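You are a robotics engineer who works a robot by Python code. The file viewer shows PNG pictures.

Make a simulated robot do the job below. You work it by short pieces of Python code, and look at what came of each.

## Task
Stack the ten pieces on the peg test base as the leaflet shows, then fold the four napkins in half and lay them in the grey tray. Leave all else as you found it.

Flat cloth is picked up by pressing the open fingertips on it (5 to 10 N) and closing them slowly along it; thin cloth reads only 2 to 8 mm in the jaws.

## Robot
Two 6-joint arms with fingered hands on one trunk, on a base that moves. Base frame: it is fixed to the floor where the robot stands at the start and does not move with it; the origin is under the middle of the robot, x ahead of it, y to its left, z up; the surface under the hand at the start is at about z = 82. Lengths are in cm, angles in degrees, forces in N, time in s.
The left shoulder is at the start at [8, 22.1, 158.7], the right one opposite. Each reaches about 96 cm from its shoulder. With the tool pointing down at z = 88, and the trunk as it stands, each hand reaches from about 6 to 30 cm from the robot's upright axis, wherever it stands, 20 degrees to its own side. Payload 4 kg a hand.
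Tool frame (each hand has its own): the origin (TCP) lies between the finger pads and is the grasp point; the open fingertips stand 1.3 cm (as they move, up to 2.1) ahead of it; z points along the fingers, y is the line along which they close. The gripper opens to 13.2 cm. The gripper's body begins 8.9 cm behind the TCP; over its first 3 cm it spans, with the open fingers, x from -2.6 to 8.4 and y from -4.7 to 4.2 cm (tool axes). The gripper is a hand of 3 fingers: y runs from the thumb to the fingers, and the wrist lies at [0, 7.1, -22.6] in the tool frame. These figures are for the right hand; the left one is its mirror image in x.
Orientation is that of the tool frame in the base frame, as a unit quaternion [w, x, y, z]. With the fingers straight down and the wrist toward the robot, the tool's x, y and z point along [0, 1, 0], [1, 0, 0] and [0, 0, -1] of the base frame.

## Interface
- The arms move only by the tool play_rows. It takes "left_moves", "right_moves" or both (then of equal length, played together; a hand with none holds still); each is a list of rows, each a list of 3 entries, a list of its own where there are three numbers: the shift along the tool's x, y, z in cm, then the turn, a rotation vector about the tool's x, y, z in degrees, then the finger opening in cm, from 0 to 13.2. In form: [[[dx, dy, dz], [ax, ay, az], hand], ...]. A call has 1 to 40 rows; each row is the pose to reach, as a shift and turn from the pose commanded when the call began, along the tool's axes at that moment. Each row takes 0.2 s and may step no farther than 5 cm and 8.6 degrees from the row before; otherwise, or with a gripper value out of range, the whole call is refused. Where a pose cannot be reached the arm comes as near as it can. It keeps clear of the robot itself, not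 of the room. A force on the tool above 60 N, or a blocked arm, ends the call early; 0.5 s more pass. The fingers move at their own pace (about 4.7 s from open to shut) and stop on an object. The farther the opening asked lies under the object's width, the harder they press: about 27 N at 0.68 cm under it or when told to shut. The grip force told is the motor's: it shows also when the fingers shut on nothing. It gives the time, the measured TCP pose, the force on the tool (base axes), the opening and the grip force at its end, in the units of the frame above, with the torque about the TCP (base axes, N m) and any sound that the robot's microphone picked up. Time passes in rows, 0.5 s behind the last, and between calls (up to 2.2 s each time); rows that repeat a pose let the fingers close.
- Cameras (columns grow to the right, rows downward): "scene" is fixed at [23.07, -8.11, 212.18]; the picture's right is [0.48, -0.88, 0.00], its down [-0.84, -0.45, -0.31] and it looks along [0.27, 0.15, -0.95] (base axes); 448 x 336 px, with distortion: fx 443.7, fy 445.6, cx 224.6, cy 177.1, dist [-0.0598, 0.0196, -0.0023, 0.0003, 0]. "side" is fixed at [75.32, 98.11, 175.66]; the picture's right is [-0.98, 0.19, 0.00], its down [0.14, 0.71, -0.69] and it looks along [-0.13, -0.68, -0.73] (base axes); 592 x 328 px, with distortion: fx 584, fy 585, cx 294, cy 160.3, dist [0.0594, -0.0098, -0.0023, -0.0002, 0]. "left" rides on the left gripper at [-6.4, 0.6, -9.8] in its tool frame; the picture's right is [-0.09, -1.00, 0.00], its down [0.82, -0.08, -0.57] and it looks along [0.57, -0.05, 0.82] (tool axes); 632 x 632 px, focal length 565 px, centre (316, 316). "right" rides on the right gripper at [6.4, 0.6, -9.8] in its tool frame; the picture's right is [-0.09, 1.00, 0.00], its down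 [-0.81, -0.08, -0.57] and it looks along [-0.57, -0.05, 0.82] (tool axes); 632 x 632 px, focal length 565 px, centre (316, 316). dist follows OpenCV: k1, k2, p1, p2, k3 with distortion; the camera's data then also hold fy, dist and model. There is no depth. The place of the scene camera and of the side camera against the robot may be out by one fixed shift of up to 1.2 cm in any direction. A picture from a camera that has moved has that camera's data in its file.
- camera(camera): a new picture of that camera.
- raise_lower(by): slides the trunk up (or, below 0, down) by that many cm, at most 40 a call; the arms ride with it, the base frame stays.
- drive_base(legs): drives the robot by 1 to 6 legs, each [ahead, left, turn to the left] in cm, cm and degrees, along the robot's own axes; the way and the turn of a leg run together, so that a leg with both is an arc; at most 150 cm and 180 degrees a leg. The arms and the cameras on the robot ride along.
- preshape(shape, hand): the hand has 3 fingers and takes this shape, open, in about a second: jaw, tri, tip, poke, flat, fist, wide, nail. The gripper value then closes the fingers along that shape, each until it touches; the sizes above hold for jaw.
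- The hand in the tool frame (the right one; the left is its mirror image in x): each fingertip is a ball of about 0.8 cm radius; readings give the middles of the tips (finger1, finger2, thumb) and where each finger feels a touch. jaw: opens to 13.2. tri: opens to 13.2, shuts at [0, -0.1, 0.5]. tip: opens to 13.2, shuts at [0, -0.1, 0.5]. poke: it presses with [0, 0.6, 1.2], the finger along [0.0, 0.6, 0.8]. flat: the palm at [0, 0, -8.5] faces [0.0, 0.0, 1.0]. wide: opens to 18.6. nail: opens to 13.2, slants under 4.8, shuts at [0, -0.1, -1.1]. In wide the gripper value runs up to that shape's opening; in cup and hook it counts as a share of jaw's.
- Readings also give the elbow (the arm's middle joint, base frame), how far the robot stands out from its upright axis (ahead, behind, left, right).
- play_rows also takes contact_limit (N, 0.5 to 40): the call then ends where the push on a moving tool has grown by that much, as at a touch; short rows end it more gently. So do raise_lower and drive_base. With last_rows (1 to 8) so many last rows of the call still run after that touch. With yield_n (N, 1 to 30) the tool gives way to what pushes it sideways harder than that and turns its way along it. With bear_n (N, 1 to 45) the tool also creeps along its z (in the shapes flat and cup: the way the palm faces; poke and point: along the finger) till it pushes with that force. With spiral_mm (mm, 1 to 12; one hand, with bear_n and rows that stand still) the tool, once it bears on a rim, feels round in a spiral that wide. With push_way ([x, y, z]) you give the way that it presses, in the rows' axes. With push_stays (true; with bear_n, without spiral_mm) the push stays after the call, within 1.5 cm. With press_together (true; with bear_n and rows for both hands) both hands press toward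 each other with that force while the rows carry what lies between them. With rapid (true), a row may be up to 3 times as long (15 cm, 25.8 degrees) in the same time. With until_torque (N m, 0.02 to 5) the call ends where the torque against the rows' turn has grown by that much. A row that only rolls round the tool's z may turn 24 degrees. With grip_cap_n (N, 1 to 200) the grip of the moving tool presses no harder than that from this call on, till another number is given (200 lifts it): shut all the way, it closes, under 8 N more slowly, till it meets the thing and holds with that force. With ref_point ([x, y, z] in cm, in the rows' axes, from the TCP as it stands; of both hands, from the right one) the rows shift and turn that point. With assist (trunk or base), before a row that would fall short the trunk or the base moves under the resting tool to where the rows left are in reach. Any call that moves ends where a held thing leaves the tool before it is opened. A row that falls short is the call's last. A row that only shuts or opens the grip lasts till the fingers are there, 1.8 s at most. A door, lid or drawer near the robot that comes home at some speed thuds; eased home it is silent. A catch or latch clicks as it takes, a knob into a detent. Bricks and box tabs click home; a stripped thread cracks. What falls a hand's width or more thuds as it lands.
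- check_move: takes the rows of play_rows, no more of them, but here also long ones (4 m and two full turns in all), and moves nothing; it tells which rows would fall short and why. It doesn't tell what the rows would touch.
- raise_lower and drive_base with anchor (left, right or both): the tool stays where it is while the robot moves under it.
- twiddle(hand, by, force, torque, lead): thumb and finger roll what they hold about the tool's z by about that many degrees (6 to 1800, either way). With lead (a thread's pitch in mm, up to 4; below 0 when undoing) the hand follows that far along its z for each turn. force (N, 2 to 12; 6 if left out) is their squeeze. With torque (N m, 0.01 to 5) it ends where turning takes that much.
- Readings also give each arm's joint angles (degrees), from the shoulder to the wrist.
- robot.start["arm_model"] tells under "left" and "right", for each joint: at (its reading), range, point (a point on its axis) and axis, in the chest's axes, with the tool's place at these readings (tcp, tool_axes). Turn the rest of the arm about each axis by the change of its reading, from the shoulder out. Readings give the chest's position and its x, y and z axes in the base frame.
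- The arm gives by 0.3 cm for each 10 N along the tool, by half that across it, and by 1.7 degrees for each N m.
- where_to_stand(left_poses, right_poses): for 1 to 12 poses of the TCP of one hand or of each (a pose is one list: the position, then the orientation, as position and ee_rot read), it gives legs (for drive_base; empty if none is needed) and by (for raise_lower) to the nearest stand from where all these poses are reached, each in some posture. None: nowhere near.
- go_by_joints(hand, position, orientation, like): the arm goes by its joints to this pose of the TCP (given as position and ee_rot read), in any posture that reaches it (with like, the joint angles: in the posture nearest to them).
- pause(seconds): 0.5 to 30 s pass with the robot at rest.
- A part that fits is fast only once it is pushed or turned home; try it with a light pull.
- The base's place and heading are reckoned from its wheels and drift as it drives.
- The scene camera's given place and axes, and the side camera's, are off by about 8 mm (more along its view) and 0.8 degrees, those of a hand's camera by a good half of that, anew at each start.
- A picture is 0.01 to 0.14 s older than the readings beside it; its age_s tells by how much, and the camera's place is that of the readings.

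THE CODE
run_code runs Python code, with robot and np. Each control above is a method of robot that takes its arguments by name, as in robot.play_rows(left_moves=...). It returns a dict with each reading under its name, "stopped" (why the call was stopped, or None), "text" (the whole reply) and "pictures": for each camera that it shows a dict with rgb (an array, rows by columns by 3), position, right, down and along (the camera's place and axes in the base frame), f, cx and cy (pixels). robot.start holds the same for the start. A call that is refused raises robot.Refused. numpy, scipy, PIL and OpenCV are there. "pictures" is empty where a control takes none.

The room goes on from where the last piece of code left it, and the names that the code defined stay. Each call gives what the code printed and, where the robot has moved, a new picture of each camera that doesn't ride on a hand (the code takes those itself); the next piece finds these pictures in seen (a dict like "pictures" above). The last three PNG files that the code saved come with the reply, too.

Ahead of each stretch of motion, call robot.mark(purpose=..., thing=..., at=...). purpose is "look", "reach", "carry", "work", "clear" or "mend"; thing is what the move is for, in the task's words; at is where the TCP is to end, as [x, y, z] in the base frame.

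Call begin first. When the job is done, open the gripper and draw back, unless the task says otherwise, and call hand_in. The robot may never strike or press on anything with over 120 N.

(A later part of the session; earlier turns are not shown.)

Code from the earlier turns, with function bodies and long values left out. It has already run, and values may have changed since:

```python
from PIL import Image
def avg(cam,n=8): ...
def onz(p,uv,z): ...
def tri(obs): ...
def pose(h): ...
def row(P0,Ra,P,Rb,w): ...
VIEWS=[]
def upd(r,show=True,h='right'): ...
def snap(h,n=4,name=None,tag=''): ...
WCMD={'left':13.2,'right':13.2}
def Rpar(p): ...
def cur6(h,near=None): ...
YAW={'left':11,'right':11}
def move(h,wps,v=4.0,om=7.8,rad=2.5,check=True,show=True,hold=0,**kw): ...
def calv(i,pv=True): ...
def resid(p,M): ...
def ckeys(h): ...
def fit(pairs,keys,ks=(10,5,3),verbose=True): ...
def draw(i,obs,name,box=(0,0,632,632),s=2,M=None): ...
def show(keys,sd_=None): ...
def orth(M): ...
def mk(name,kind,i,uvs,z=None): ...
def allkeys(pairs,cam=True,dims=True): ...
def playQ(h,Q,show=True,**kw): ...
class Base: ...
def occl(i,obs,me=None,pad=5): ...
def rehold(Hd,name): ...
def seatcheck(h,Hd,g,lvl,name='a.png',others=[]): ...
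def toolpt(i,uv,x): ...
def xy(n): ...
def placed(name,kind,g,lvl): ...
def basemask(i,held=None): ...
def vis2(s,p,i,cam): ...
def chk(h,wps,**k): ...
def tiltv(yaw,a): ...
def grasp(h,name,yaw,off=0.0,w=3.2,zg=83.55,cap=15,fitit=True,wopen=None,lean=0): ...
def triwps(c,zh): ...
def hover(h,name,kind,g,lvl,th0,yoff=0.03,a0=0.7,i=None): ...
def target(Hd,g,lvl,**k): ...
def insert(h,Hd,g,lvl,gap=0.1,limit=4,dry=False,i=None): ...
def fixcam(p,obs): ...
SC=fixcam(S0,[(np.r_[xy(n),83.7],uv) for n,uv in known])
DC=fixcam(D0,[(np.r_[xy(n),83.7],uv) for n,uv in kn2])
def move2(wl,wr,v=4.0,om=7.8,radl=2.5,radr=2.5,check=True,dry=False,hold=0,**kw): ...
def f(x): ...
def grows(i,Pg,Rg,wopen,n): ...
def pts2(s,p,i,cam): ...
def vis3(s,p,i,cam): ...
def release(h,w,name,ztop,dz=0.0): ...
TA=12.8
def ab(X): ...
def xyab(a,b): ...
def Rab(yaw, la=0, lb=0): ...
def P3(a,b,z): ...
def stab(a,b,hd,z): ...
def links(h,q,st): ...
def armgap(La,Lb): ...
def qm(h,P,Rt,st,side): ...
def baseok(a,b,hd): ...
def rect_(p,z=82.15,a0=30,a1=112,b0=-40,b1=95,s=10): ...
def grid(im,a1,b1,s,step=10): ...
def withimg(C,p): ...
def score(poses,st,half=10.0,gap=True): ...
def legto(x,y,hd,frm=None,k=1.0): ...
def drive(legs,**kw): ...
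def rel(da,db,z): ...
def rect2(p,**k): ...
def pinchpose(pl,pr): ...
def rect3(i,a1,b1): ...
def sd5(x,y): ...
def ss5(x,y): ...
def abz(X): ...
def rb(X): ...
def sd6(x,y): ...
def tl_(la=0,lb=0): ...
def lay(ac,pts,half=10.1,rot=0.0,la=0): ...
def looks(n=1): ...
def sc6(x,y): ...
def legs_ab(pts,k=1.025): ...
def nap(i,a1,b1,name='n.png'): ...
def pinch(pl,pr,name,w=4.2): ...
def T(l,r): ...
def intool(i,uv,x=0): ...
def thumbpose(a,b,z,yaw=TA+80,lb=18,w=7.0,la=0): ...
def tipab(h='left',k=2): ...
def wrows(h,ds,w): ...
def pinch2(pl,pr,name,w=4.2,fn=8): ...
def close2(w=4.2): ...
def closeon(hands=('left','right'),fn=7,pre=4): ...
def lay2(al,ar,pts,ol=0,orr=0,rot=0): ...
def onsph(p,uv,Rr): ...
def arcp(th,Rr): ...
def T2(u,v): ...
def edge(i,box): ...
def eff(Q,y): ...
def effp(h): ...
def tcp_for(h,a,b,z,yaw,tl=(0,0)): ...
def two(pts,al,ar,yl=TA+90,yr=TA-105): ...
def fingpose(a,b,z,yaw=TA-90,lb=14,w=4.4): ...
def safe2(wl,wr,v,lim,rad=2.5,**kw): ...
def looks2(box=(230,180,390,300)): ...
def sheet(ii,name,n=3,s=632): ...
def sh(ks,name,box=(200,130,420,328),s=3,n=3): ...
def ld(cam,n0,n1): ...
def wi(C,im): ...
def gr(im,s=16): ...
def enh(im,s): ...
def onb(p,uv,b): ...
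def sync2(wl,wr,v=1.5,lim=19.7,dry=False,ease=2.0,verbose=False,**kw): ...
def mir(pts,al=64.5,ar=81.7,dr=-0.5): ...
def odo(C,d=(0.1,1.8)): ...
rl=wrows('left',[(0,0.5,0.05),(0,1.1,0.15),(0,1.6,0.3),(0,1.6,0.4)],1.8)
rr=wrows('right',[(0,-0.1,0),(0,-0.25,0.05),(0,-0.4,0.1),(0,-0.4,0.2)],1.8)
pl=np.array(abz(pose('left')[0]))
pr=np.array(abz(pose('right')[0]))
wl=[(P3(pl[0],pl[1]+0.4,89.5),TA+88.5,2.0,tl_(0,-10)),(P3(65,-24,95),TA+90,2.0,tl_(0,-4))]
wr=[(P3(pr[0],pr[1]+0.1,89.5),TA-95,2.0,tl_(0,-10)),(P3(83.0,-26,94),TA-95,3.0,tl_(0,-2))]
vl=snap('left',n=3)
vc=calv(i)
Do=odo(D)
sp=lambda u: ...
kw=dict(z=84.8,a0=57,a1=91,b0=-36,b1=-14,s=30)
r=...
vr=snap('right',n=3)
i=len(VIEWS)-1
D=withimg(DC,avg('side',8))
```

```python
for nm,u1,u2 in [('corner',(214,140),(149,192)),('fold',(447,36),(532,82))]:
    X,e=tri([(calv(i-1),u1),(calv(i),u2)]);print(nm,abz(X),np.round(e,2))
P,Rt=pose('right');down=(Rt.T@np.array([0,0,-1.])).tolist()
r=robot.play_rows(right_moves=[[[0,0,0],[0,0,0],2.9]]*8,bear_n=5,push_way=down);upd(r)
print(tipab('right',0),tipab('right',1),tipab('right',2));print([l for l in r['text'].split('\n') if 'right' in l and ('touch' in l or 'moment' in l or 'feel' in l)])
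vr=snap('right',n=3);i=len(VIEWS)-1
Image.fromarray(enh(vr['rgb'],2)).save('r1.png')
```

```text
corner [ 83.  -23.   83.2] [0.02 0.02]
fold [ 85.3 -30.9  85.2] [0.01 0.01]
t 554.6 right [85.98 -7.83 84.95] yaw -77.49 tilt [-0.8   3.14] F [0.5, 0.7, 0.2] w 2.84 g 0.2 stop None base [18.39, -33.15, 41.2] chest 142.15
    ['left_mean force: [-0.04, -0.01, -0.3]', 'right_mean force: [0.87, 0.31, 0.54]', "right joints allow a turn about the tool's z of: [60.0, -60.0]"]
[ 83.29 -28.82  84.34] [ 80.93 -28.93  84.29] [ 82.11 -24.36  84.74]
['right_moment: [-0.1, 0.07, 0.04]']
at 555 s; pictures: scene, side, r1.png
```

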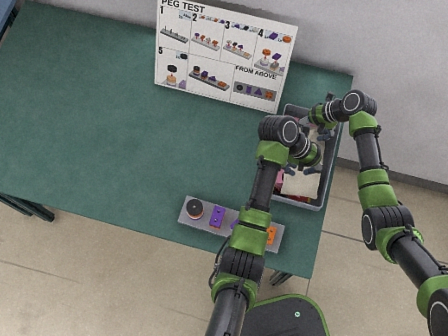

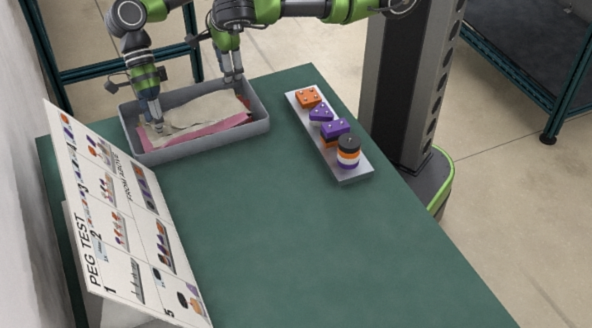

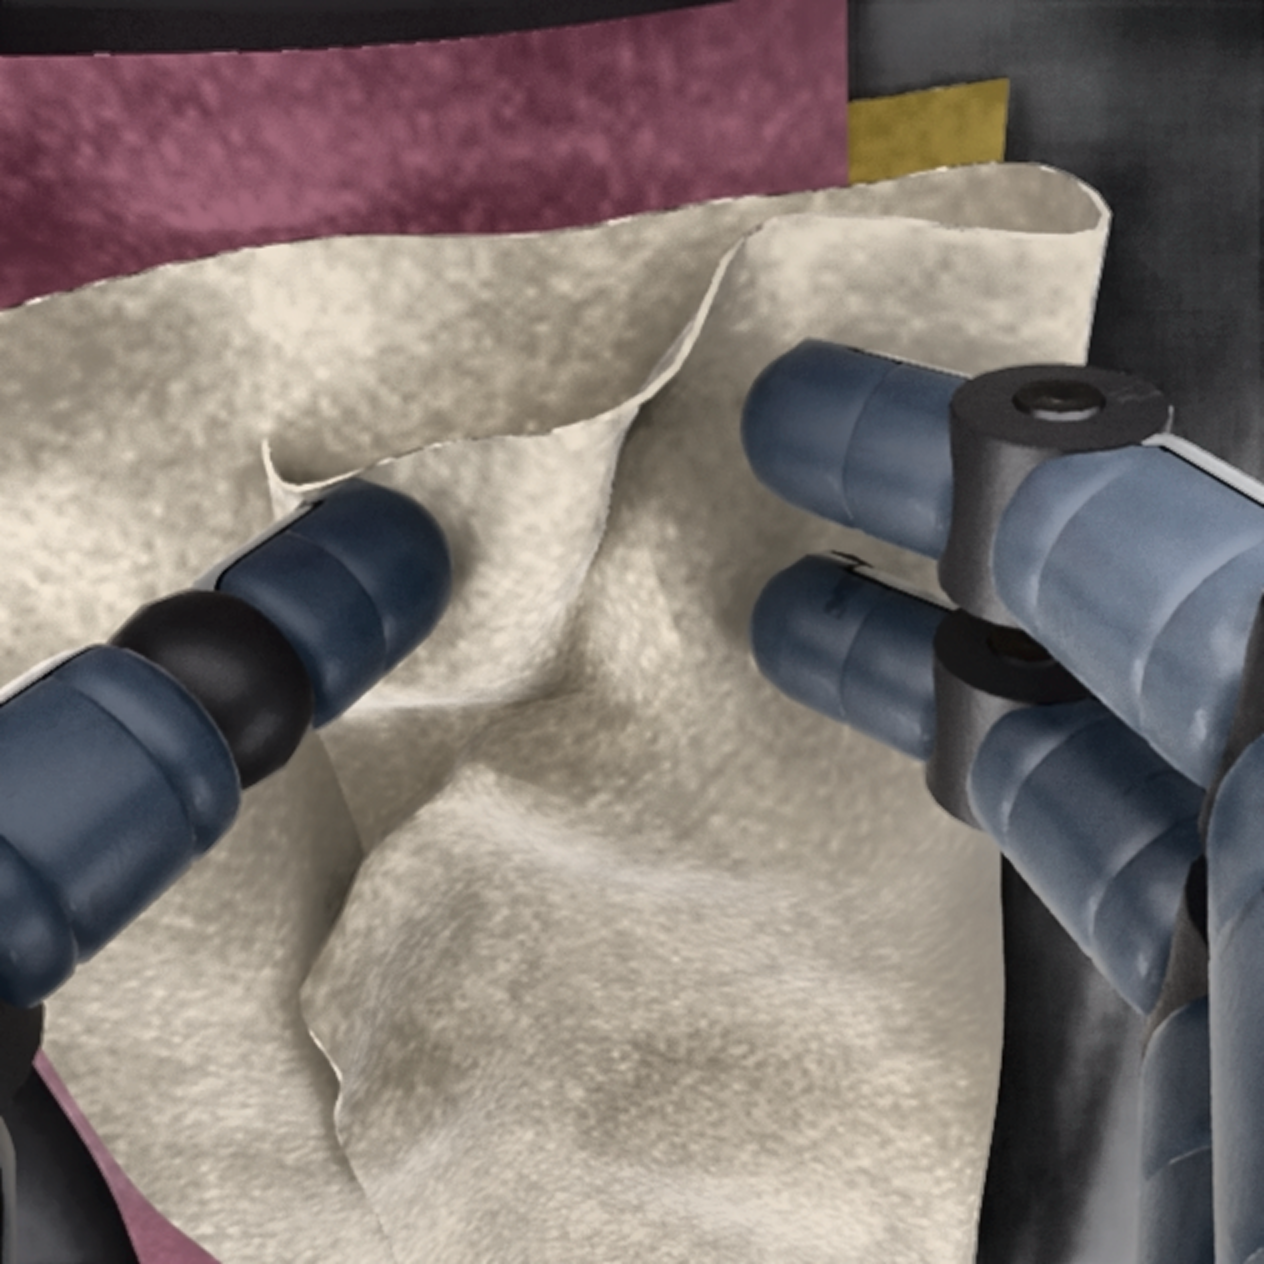

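```python
def poserows(h,ws):
    P0,Ra=pose(h);return [row(P0,Ra,np.array(w[0]),Rpar(np.r_[0,0,0,w[1],w[3],w[2]]),w[2]) for w in ws]
ws=[fingpose(82.1,-28.85,z,yaw=TA-90,lb=lb,w=2.9) for z,lb in [(84.25,2),(84.15,1)]+[(84.1,0.5)]*6]
P,Rt=pose('right');down=(Rt.T@np.array([0,0,-1.])).tolist()
r=robot.play_rows(right_moves=poserows('right',ws),bear_n=5,push_way=down);upd(r)
print(tipab('right',0),tipab('right',1),tipab('right',2));print([l for l in r['text'].split('\n') if 'right' in l and ('touch' in l or 'moment' in l or 'feel' in l)])
vr=snap('right',n=3);i=len(VIEWS)-1
Image.fromarray(enh(vr['rgb'],2)).save('r1.png')
```

```text
t 556.8 right [85.92 -7.69 84.25] yaw -77.03 tilt [0.1  0.13] F [0.6, -0.1, 5.5] w 3.02 g 0.0 stop None base [18.39, -33.15, 41.2] chest 142.15
    ['left_mean force: [-0.04, 0.0, -0.32]', 'right_mean force: [0.45, -0.32, 5.19]', "right joints allow a turn about the tool's z of: [60.0, -50.0]"]
[ 83.31 -28.83  83.69] [ 80.92 -28.83  83.71] [ 82.06 -24.22  83.91]
['right_moment: [-0.11, 0.11, 0.04]']
at 557 s; pictures: scene, side, r1.png
```

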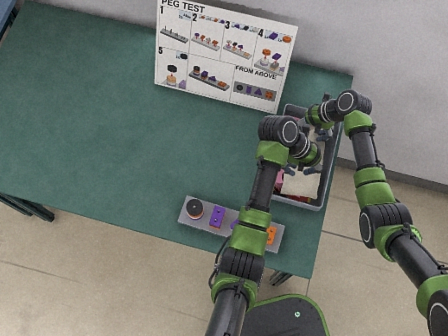

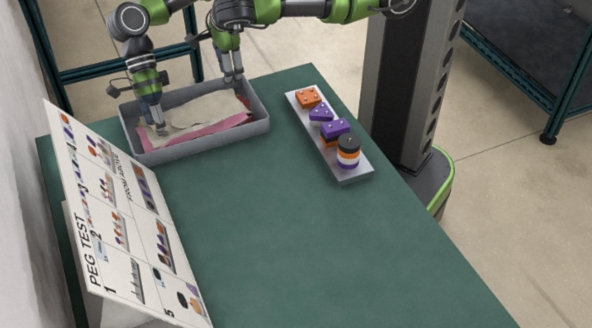

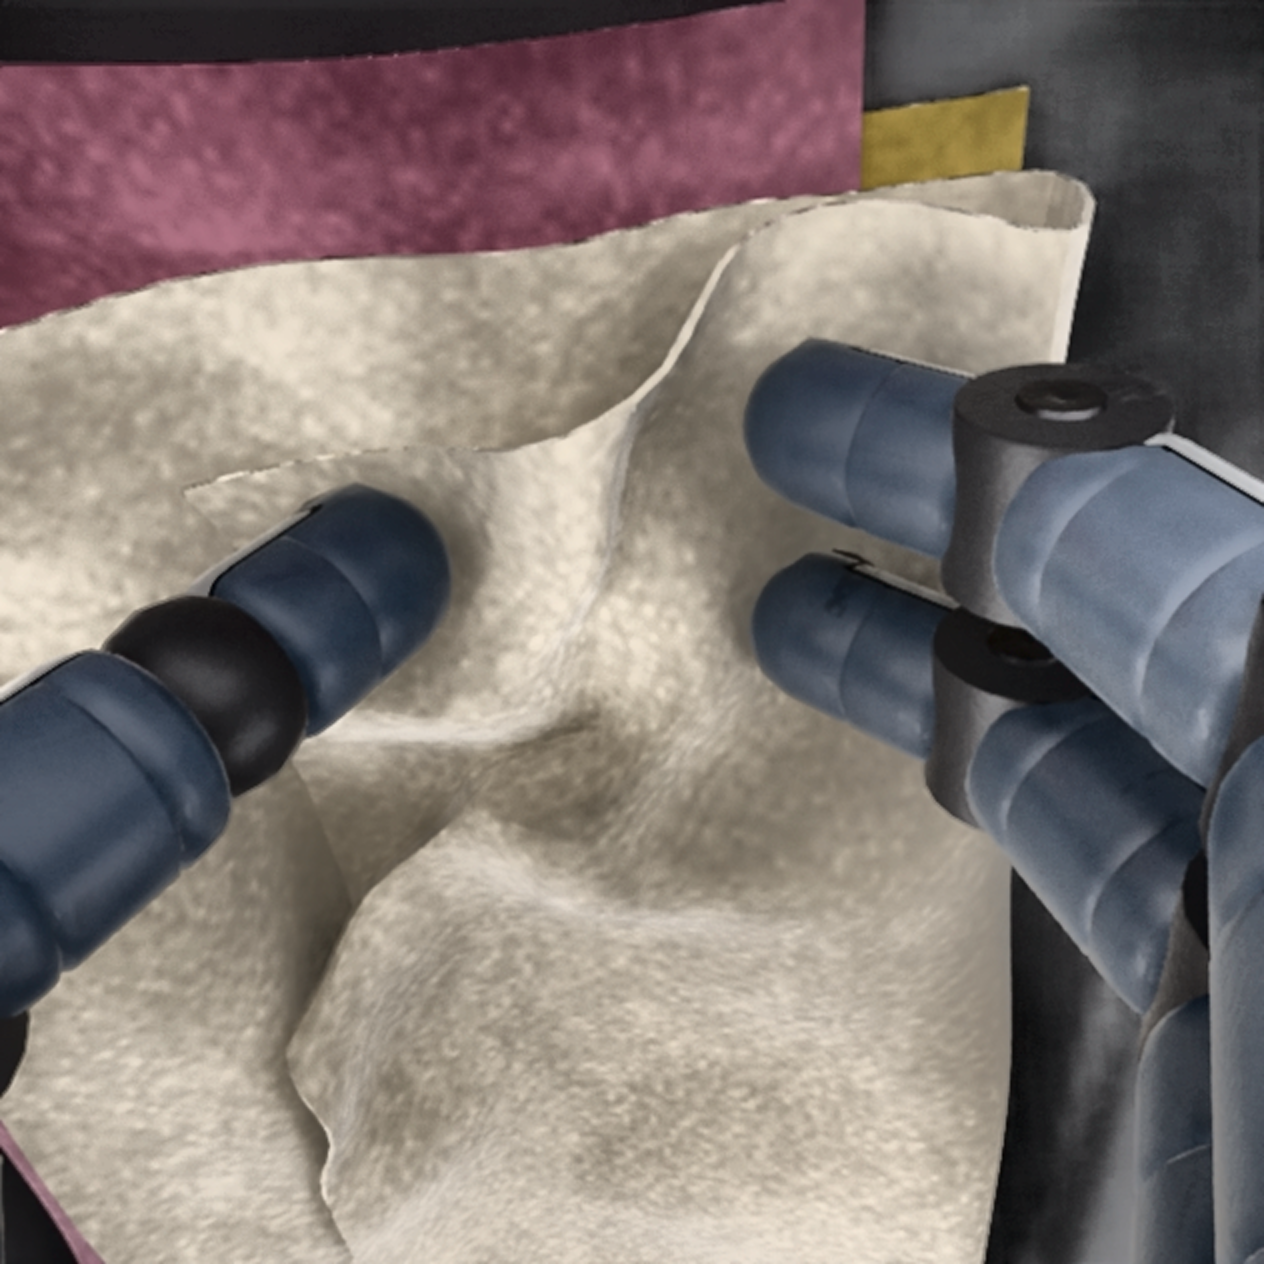

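```python
zt=(tipab('right',0)[2]+tipab('right',1)[2])/2
ws=[fingpose(82.1,-28.83,zt+0.05,yaw=TA-90-12*f,lb=0.2,w=3.0+3.3*f) for f in (0.1,0.22,0.35,0.48,0.61,0.74,0.87,1,1,1)]
P,Rt=pose('right');down=(Rt.T@np.array([0,0,-1.])).tolist()
r=robot.play_rows(right_moves=poserows('right',ws),bear_n=5,push_way=down);WCMD['right']=6.3;upd(r);YAW['right']=cur6('right')[3]
print(tipab('right',0),tipab('right',1),tipab('right',2));print([l for l in r['text'].split('\n') if 'right' in l and ('touch' in l or 'moment' in l or 'feel' in l)])
vr=snap('right',n=3);i=len(VIEWS)-1;D=withimg(DC,avg('side',8))
Image.fromarray(enh(vr['rgb'],2)).save('r1.png');Image.fromarray(enh(D['rgb'][70:175,110:280],8)).save('l1.png')
```

```text
t 559.5 right [86.46 -6.02 84.21] yaw -88.97 tilt [-0.12  0.34] F [0.5, -1.9, 5.3] w 6.62 g 8.9 stop None base [18.39, -33.15, 41.2] chest 142.15
    ['left_mean force: [0.0, -0.01, -0.32]', 'right_mean force: [0.58, -2.11, 5.41]', "right joints allow a turn about the tool's z of: [40.0, -50.0]"]
[ 83.34 -29.36  83.68] [ 80.97 -28.72  83.67] [ 83.88 -20.85  83.8 ]
['right_moment: [-0.14, 0.01, 0.04]']
at 560 s; pictures: scene, side, r1.png, l1.png
```

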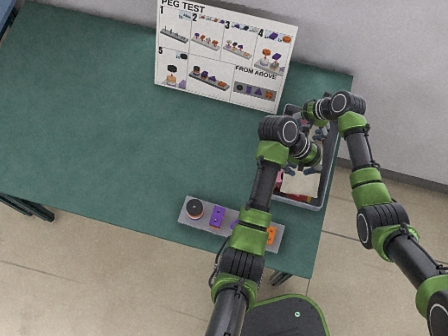

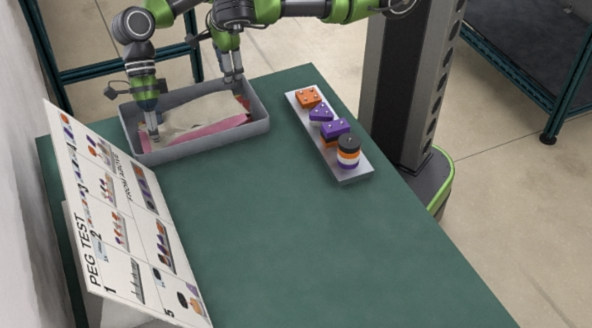

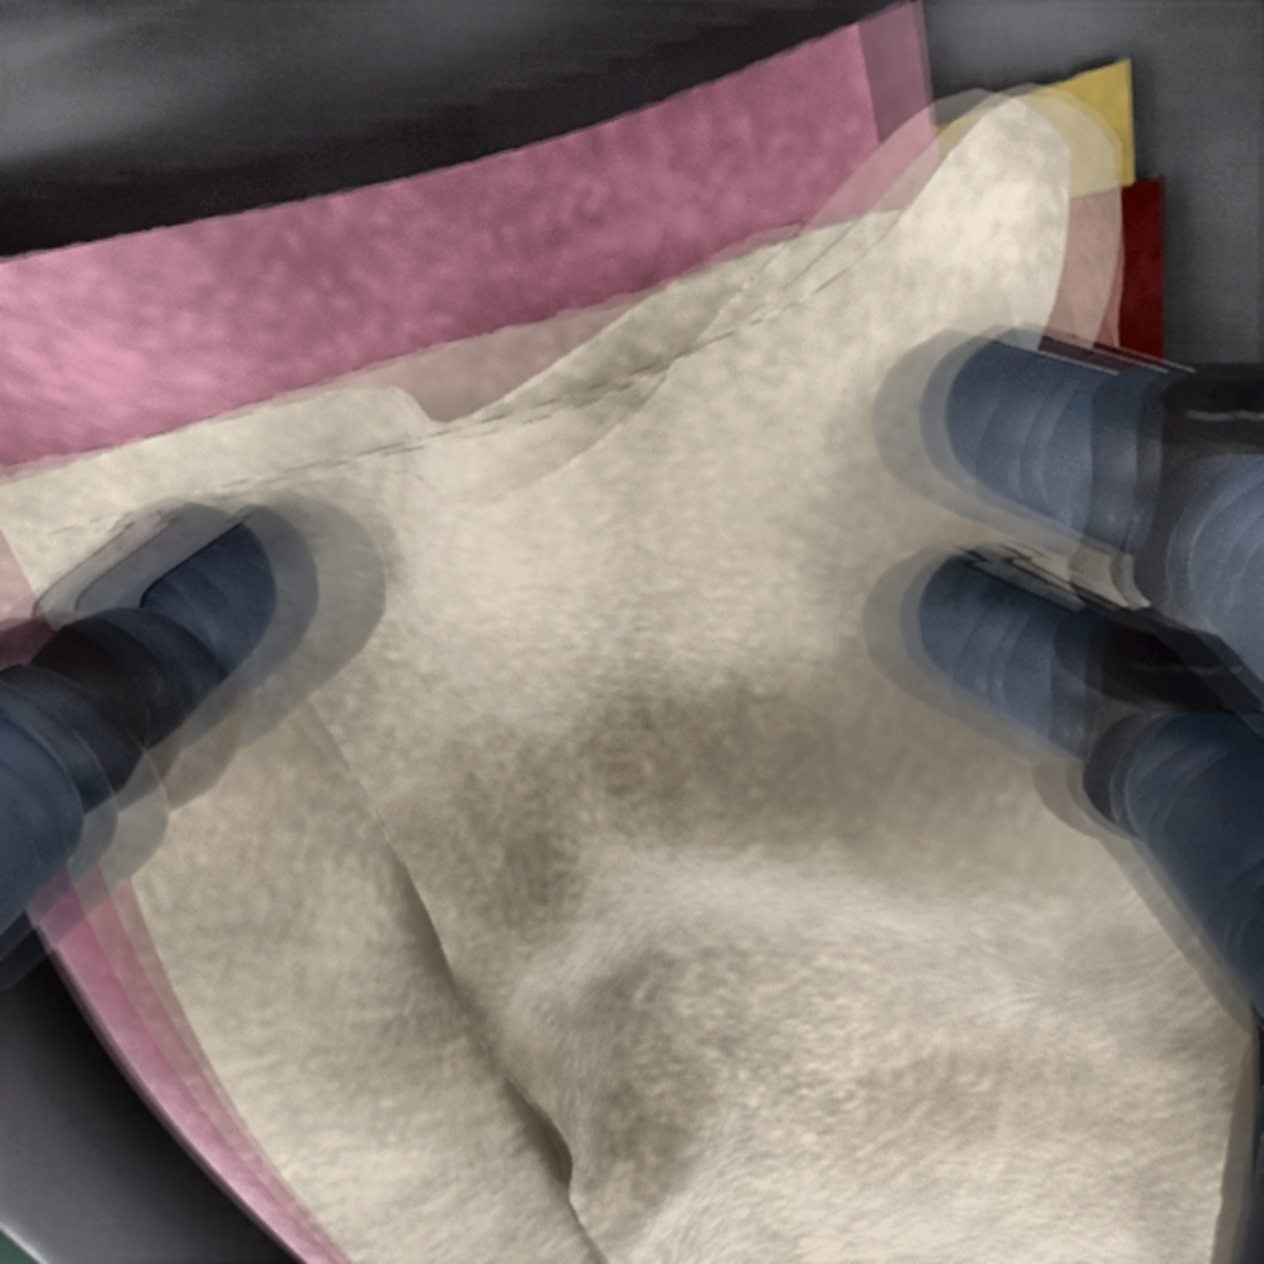

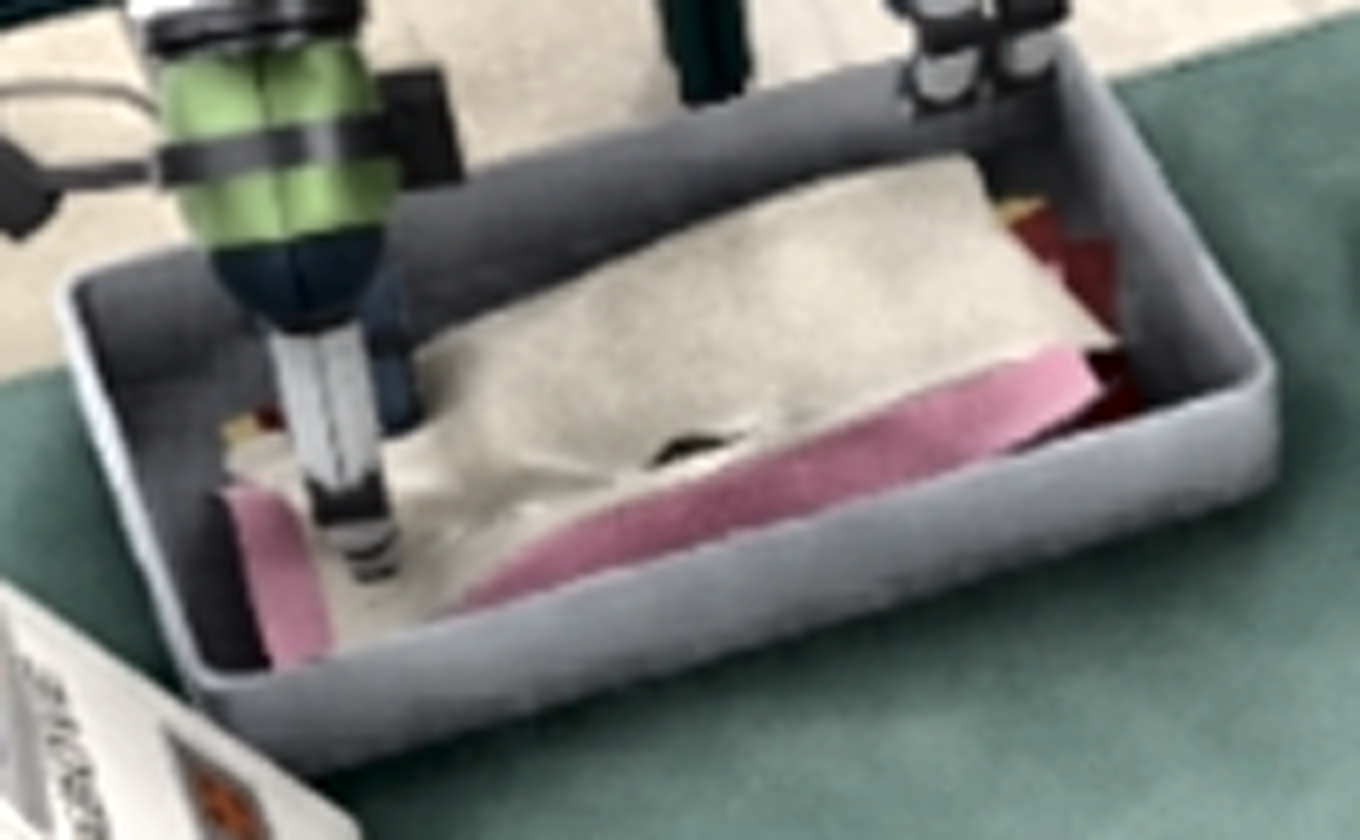

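```python
r=robot.pause(seconds=0.5);upd(r);print(r['right_fingertips'])
print(tipab('right',0),tipab('right',1),tipab('right',2))
vr=snap('right',n=1);i=len(VIEWS)-1;D=withimg(DC,avg('side',8))
Image.fromarray(enh(vr['rgb'],2)).save('r1.png');Image.fromarray(enh(D['rgb'][70:175,110:280],8)).save('l1.png')
```

```text
t 560.8 right [86.43 -6.02 84.2 ] yaw -89.08 tilt [-0.12  0.34] F [0.2, -1.2, 4.6] w 3.92 g 0.3 stop None base [18.39, -33.15, 41.2] chest 142.15
    ['left_mean force: [0.01, -0.03, -0.35]', 'right_mean force: [0.51, -1.22, 4.61]']
[[1.22, 2.8, 0.51], [-1.29, 2.85, 0.46], [0.02, -2.68, 0.37]]
[ 83.57 -28.01  83.67] [ 81.1  -27.54  83.73] [ 83.52 -22.4   83.85]
at 561 s; pictures: scene, side, r1.png, l1.png
```

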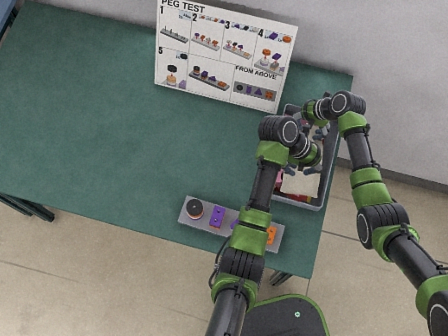

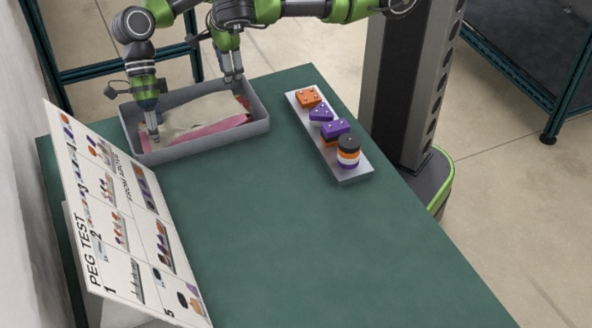

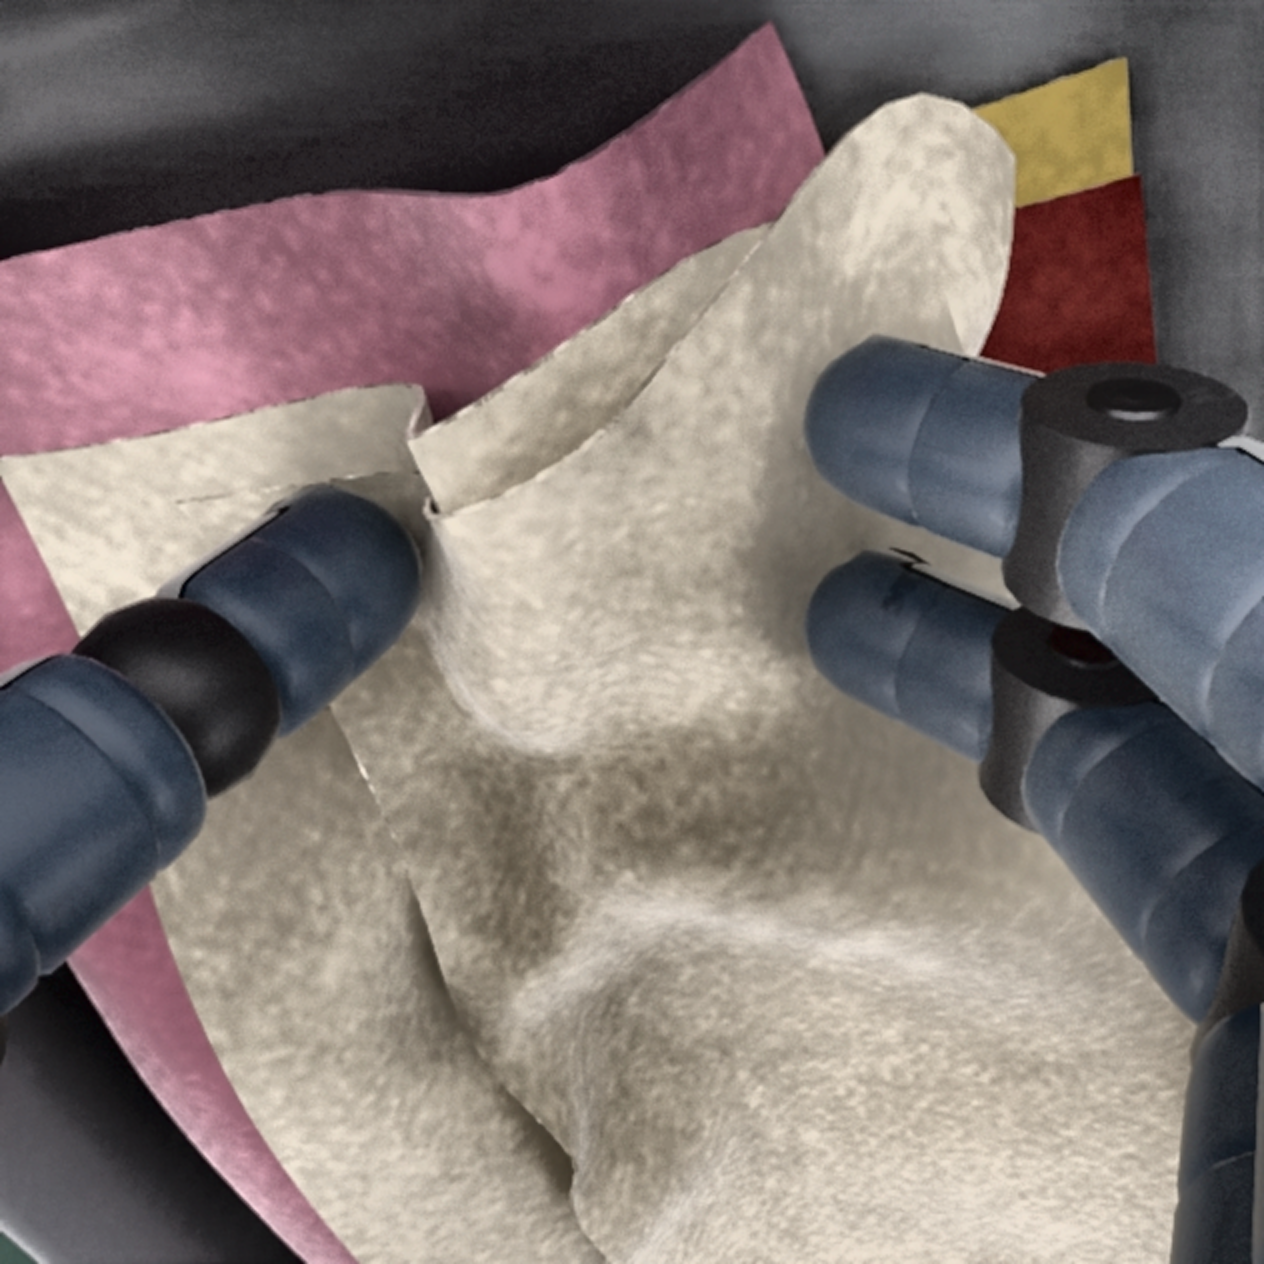

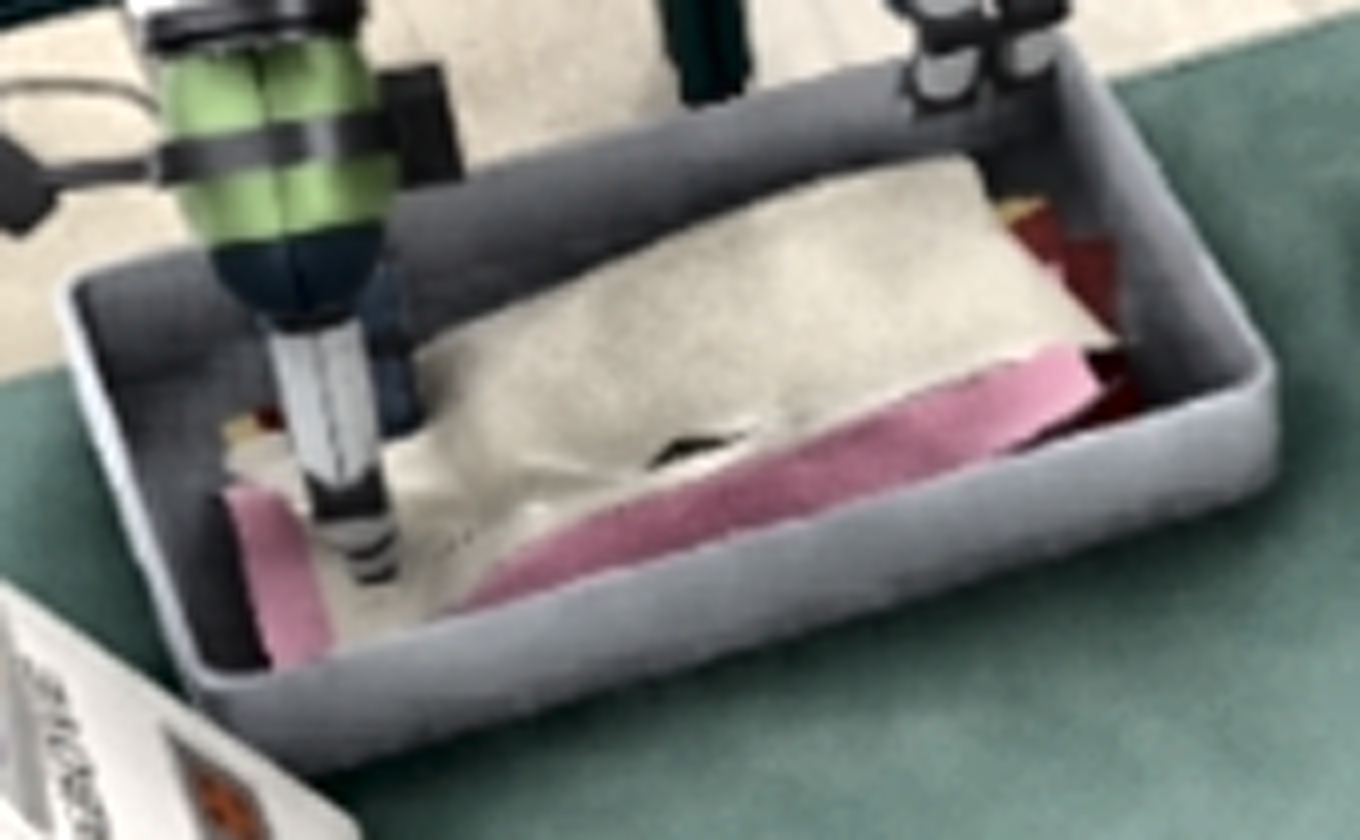

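```python
robot.mark(purpose='work',thing='beige napkin',at=P3(83,-25.1,90).tolist())
seq=[(0,4.45),(0,5.0),(0,5.55),(0,6.1),(0,6.6),(0,7.0),(0.5,7.3),(1.4,7.35),(2.8,7.35),(4.4,7.35),(5.8,7.35),(6.6,7.35)]
rows=[wrows('right',[(0,0,z)],w)[0] for z,w in seq]
r=robot.play_rows(right_moves=rows);WCMD['right']=7.35;upd(r);YAW['right']=cur6('right')[3]
vr=snap('right',n=3);i=len(VIEWS)-1;D=withimg(DC,avg('side',10));print(i)
Image.fromarray(enh(vr['rgb'],2)).save('r1.png');Image.fromarray(enh(D['rgb'][70:175,110:280],8)).save('l1.png')
```

```text
t 564.4 right [86.37 -6.01 90.63] yaw -89.08 tilt [-0.23  0.46] F [0.6, -0.2, 0.2] w 7.24 g 0.1 stop None base [18.39, -33.15, 41.2] chest 142.14
    ["right joints allow a turn about the tool's z of: [40.0, -80.0]"]
219
at 564 s; pictures: scene, side, r1.png, l1.png
```

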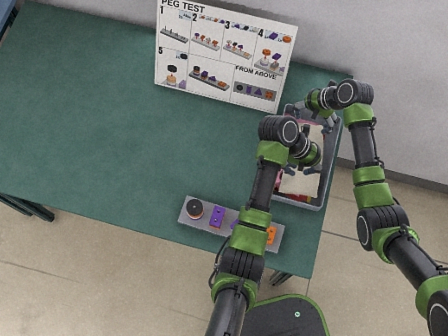

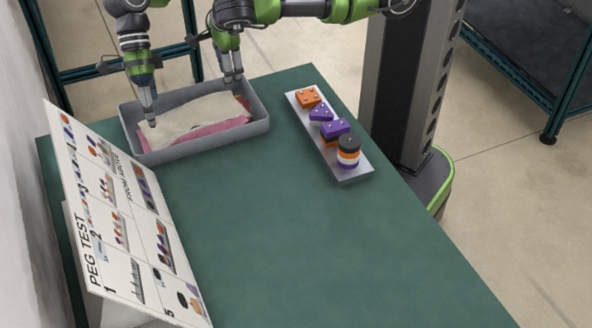

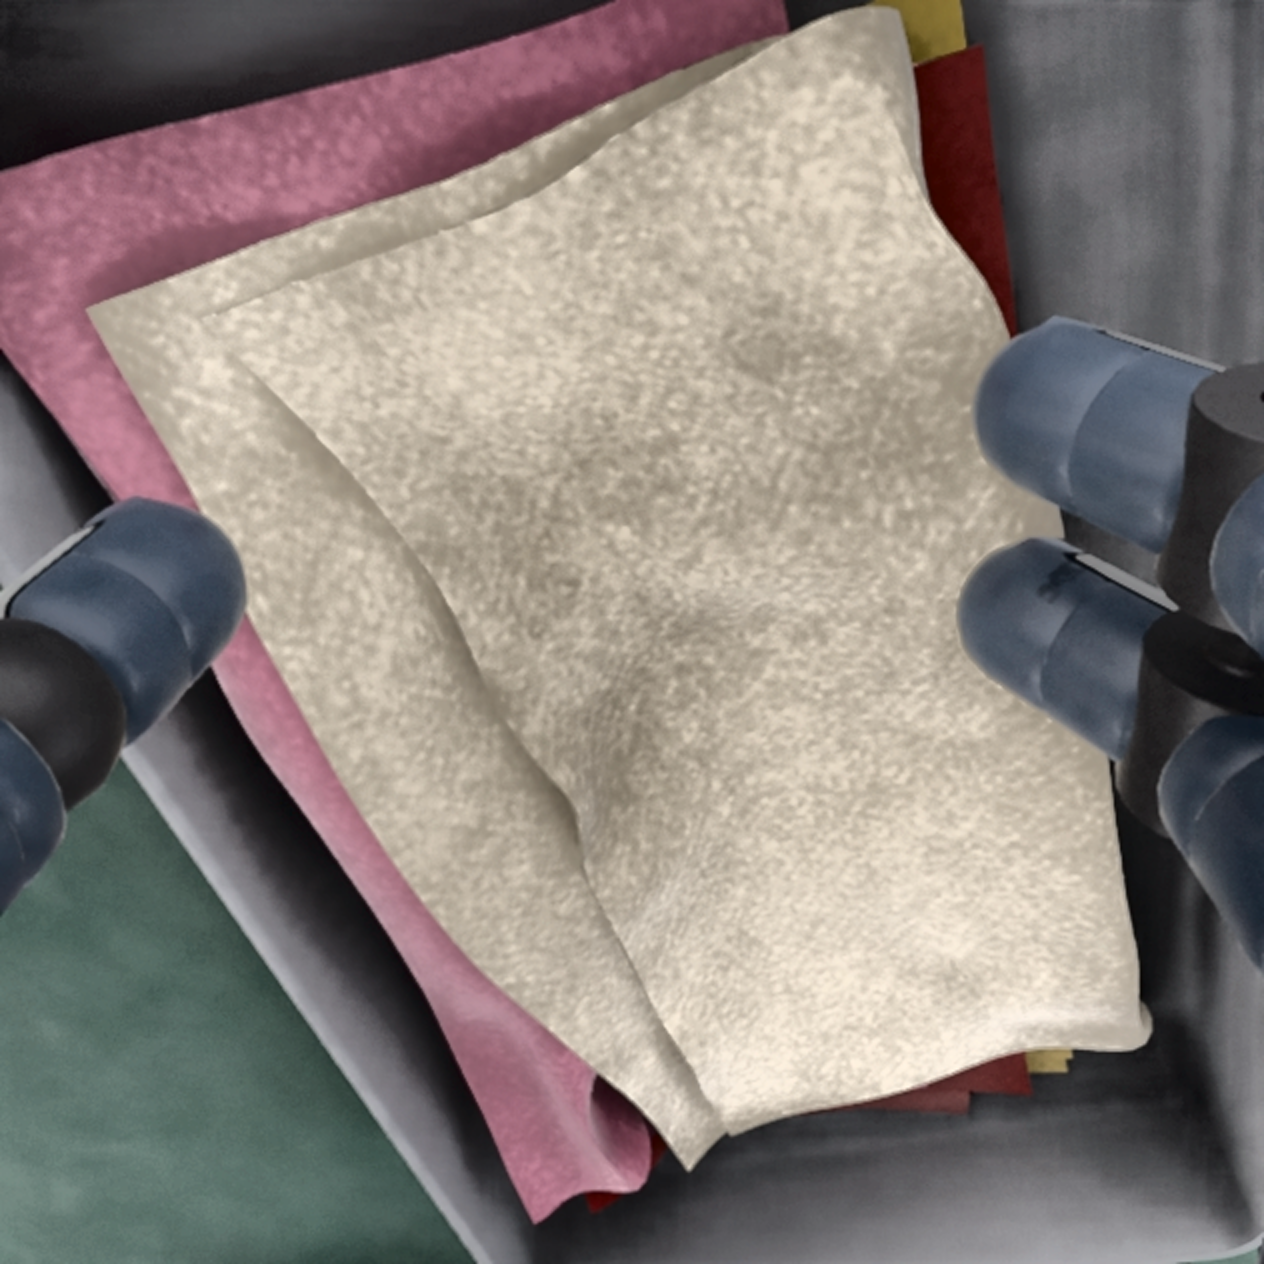

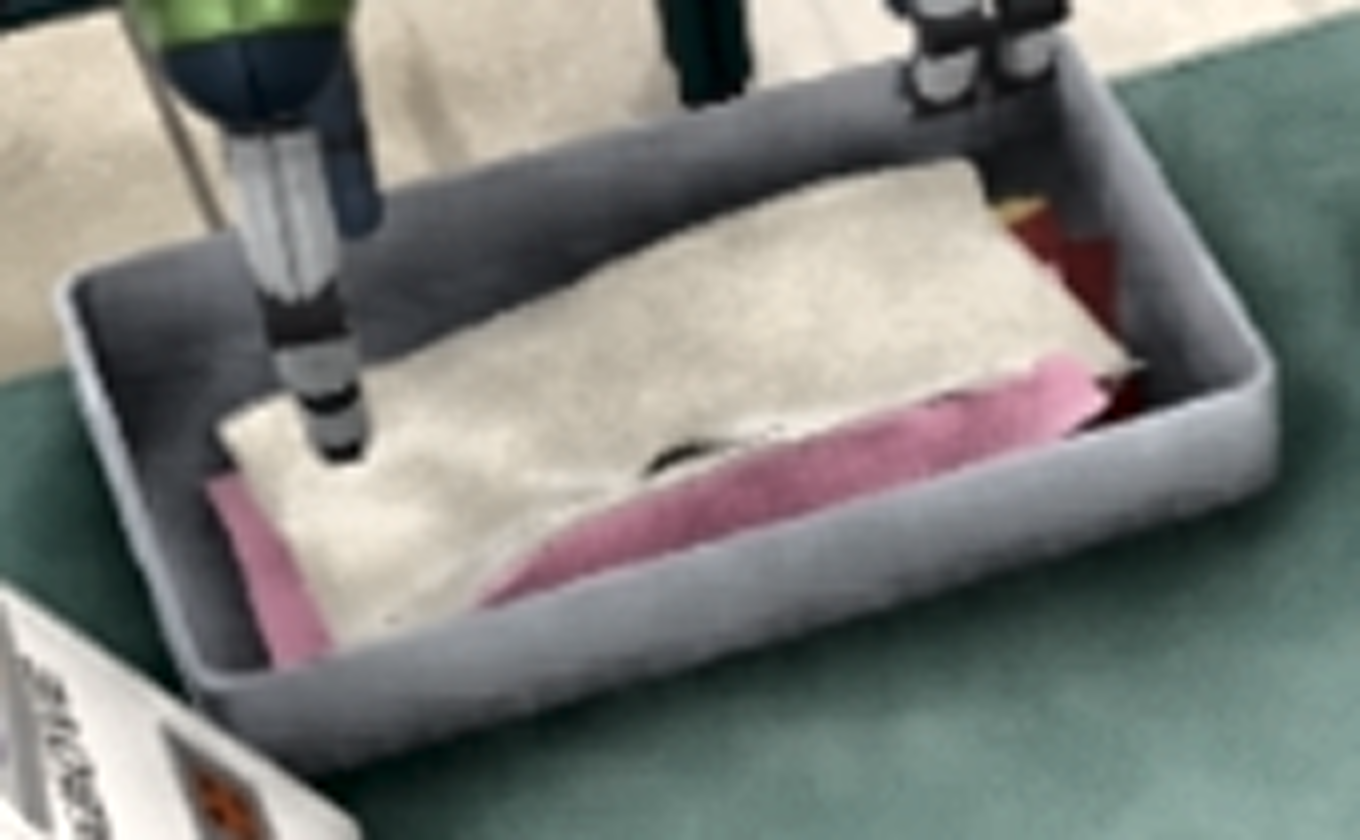

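```python
vl=snap('left',n=6);il=len(VIEWS)-1;vr=snap('right',n=8);ir=len(VIEWS)-1;D=withimg(DC,avg('side',20));Do=odo(D);S=withimg(SC,avg('scene',10))
cl_,cr_=calv(il),calv(ir)
for nm,u in [('low far',(44,155)),('top far',(101,159)),('fold far',(448,5))]: print(nm,abz(onz(cr_,u,83.4)))
Image.fromarray(enh(vl['rgb'][0:330,0:560],3)).save('a1.png')
Image.fromarray(enh(vr['rgb'][380:632,150:420],5)).save('a2.png')
Image.fromarray(enh(D['rgb'][95:150,180:270],16)).save('a3.png')
```

```text
low far [ 85.2 -17.5  83.4]
top far [ 84.6 -19.1  83.4]
fold far [ 85.6 -29.6  83.4]
at 564 s; pictures: a1.png, a2.png, a3.png
```

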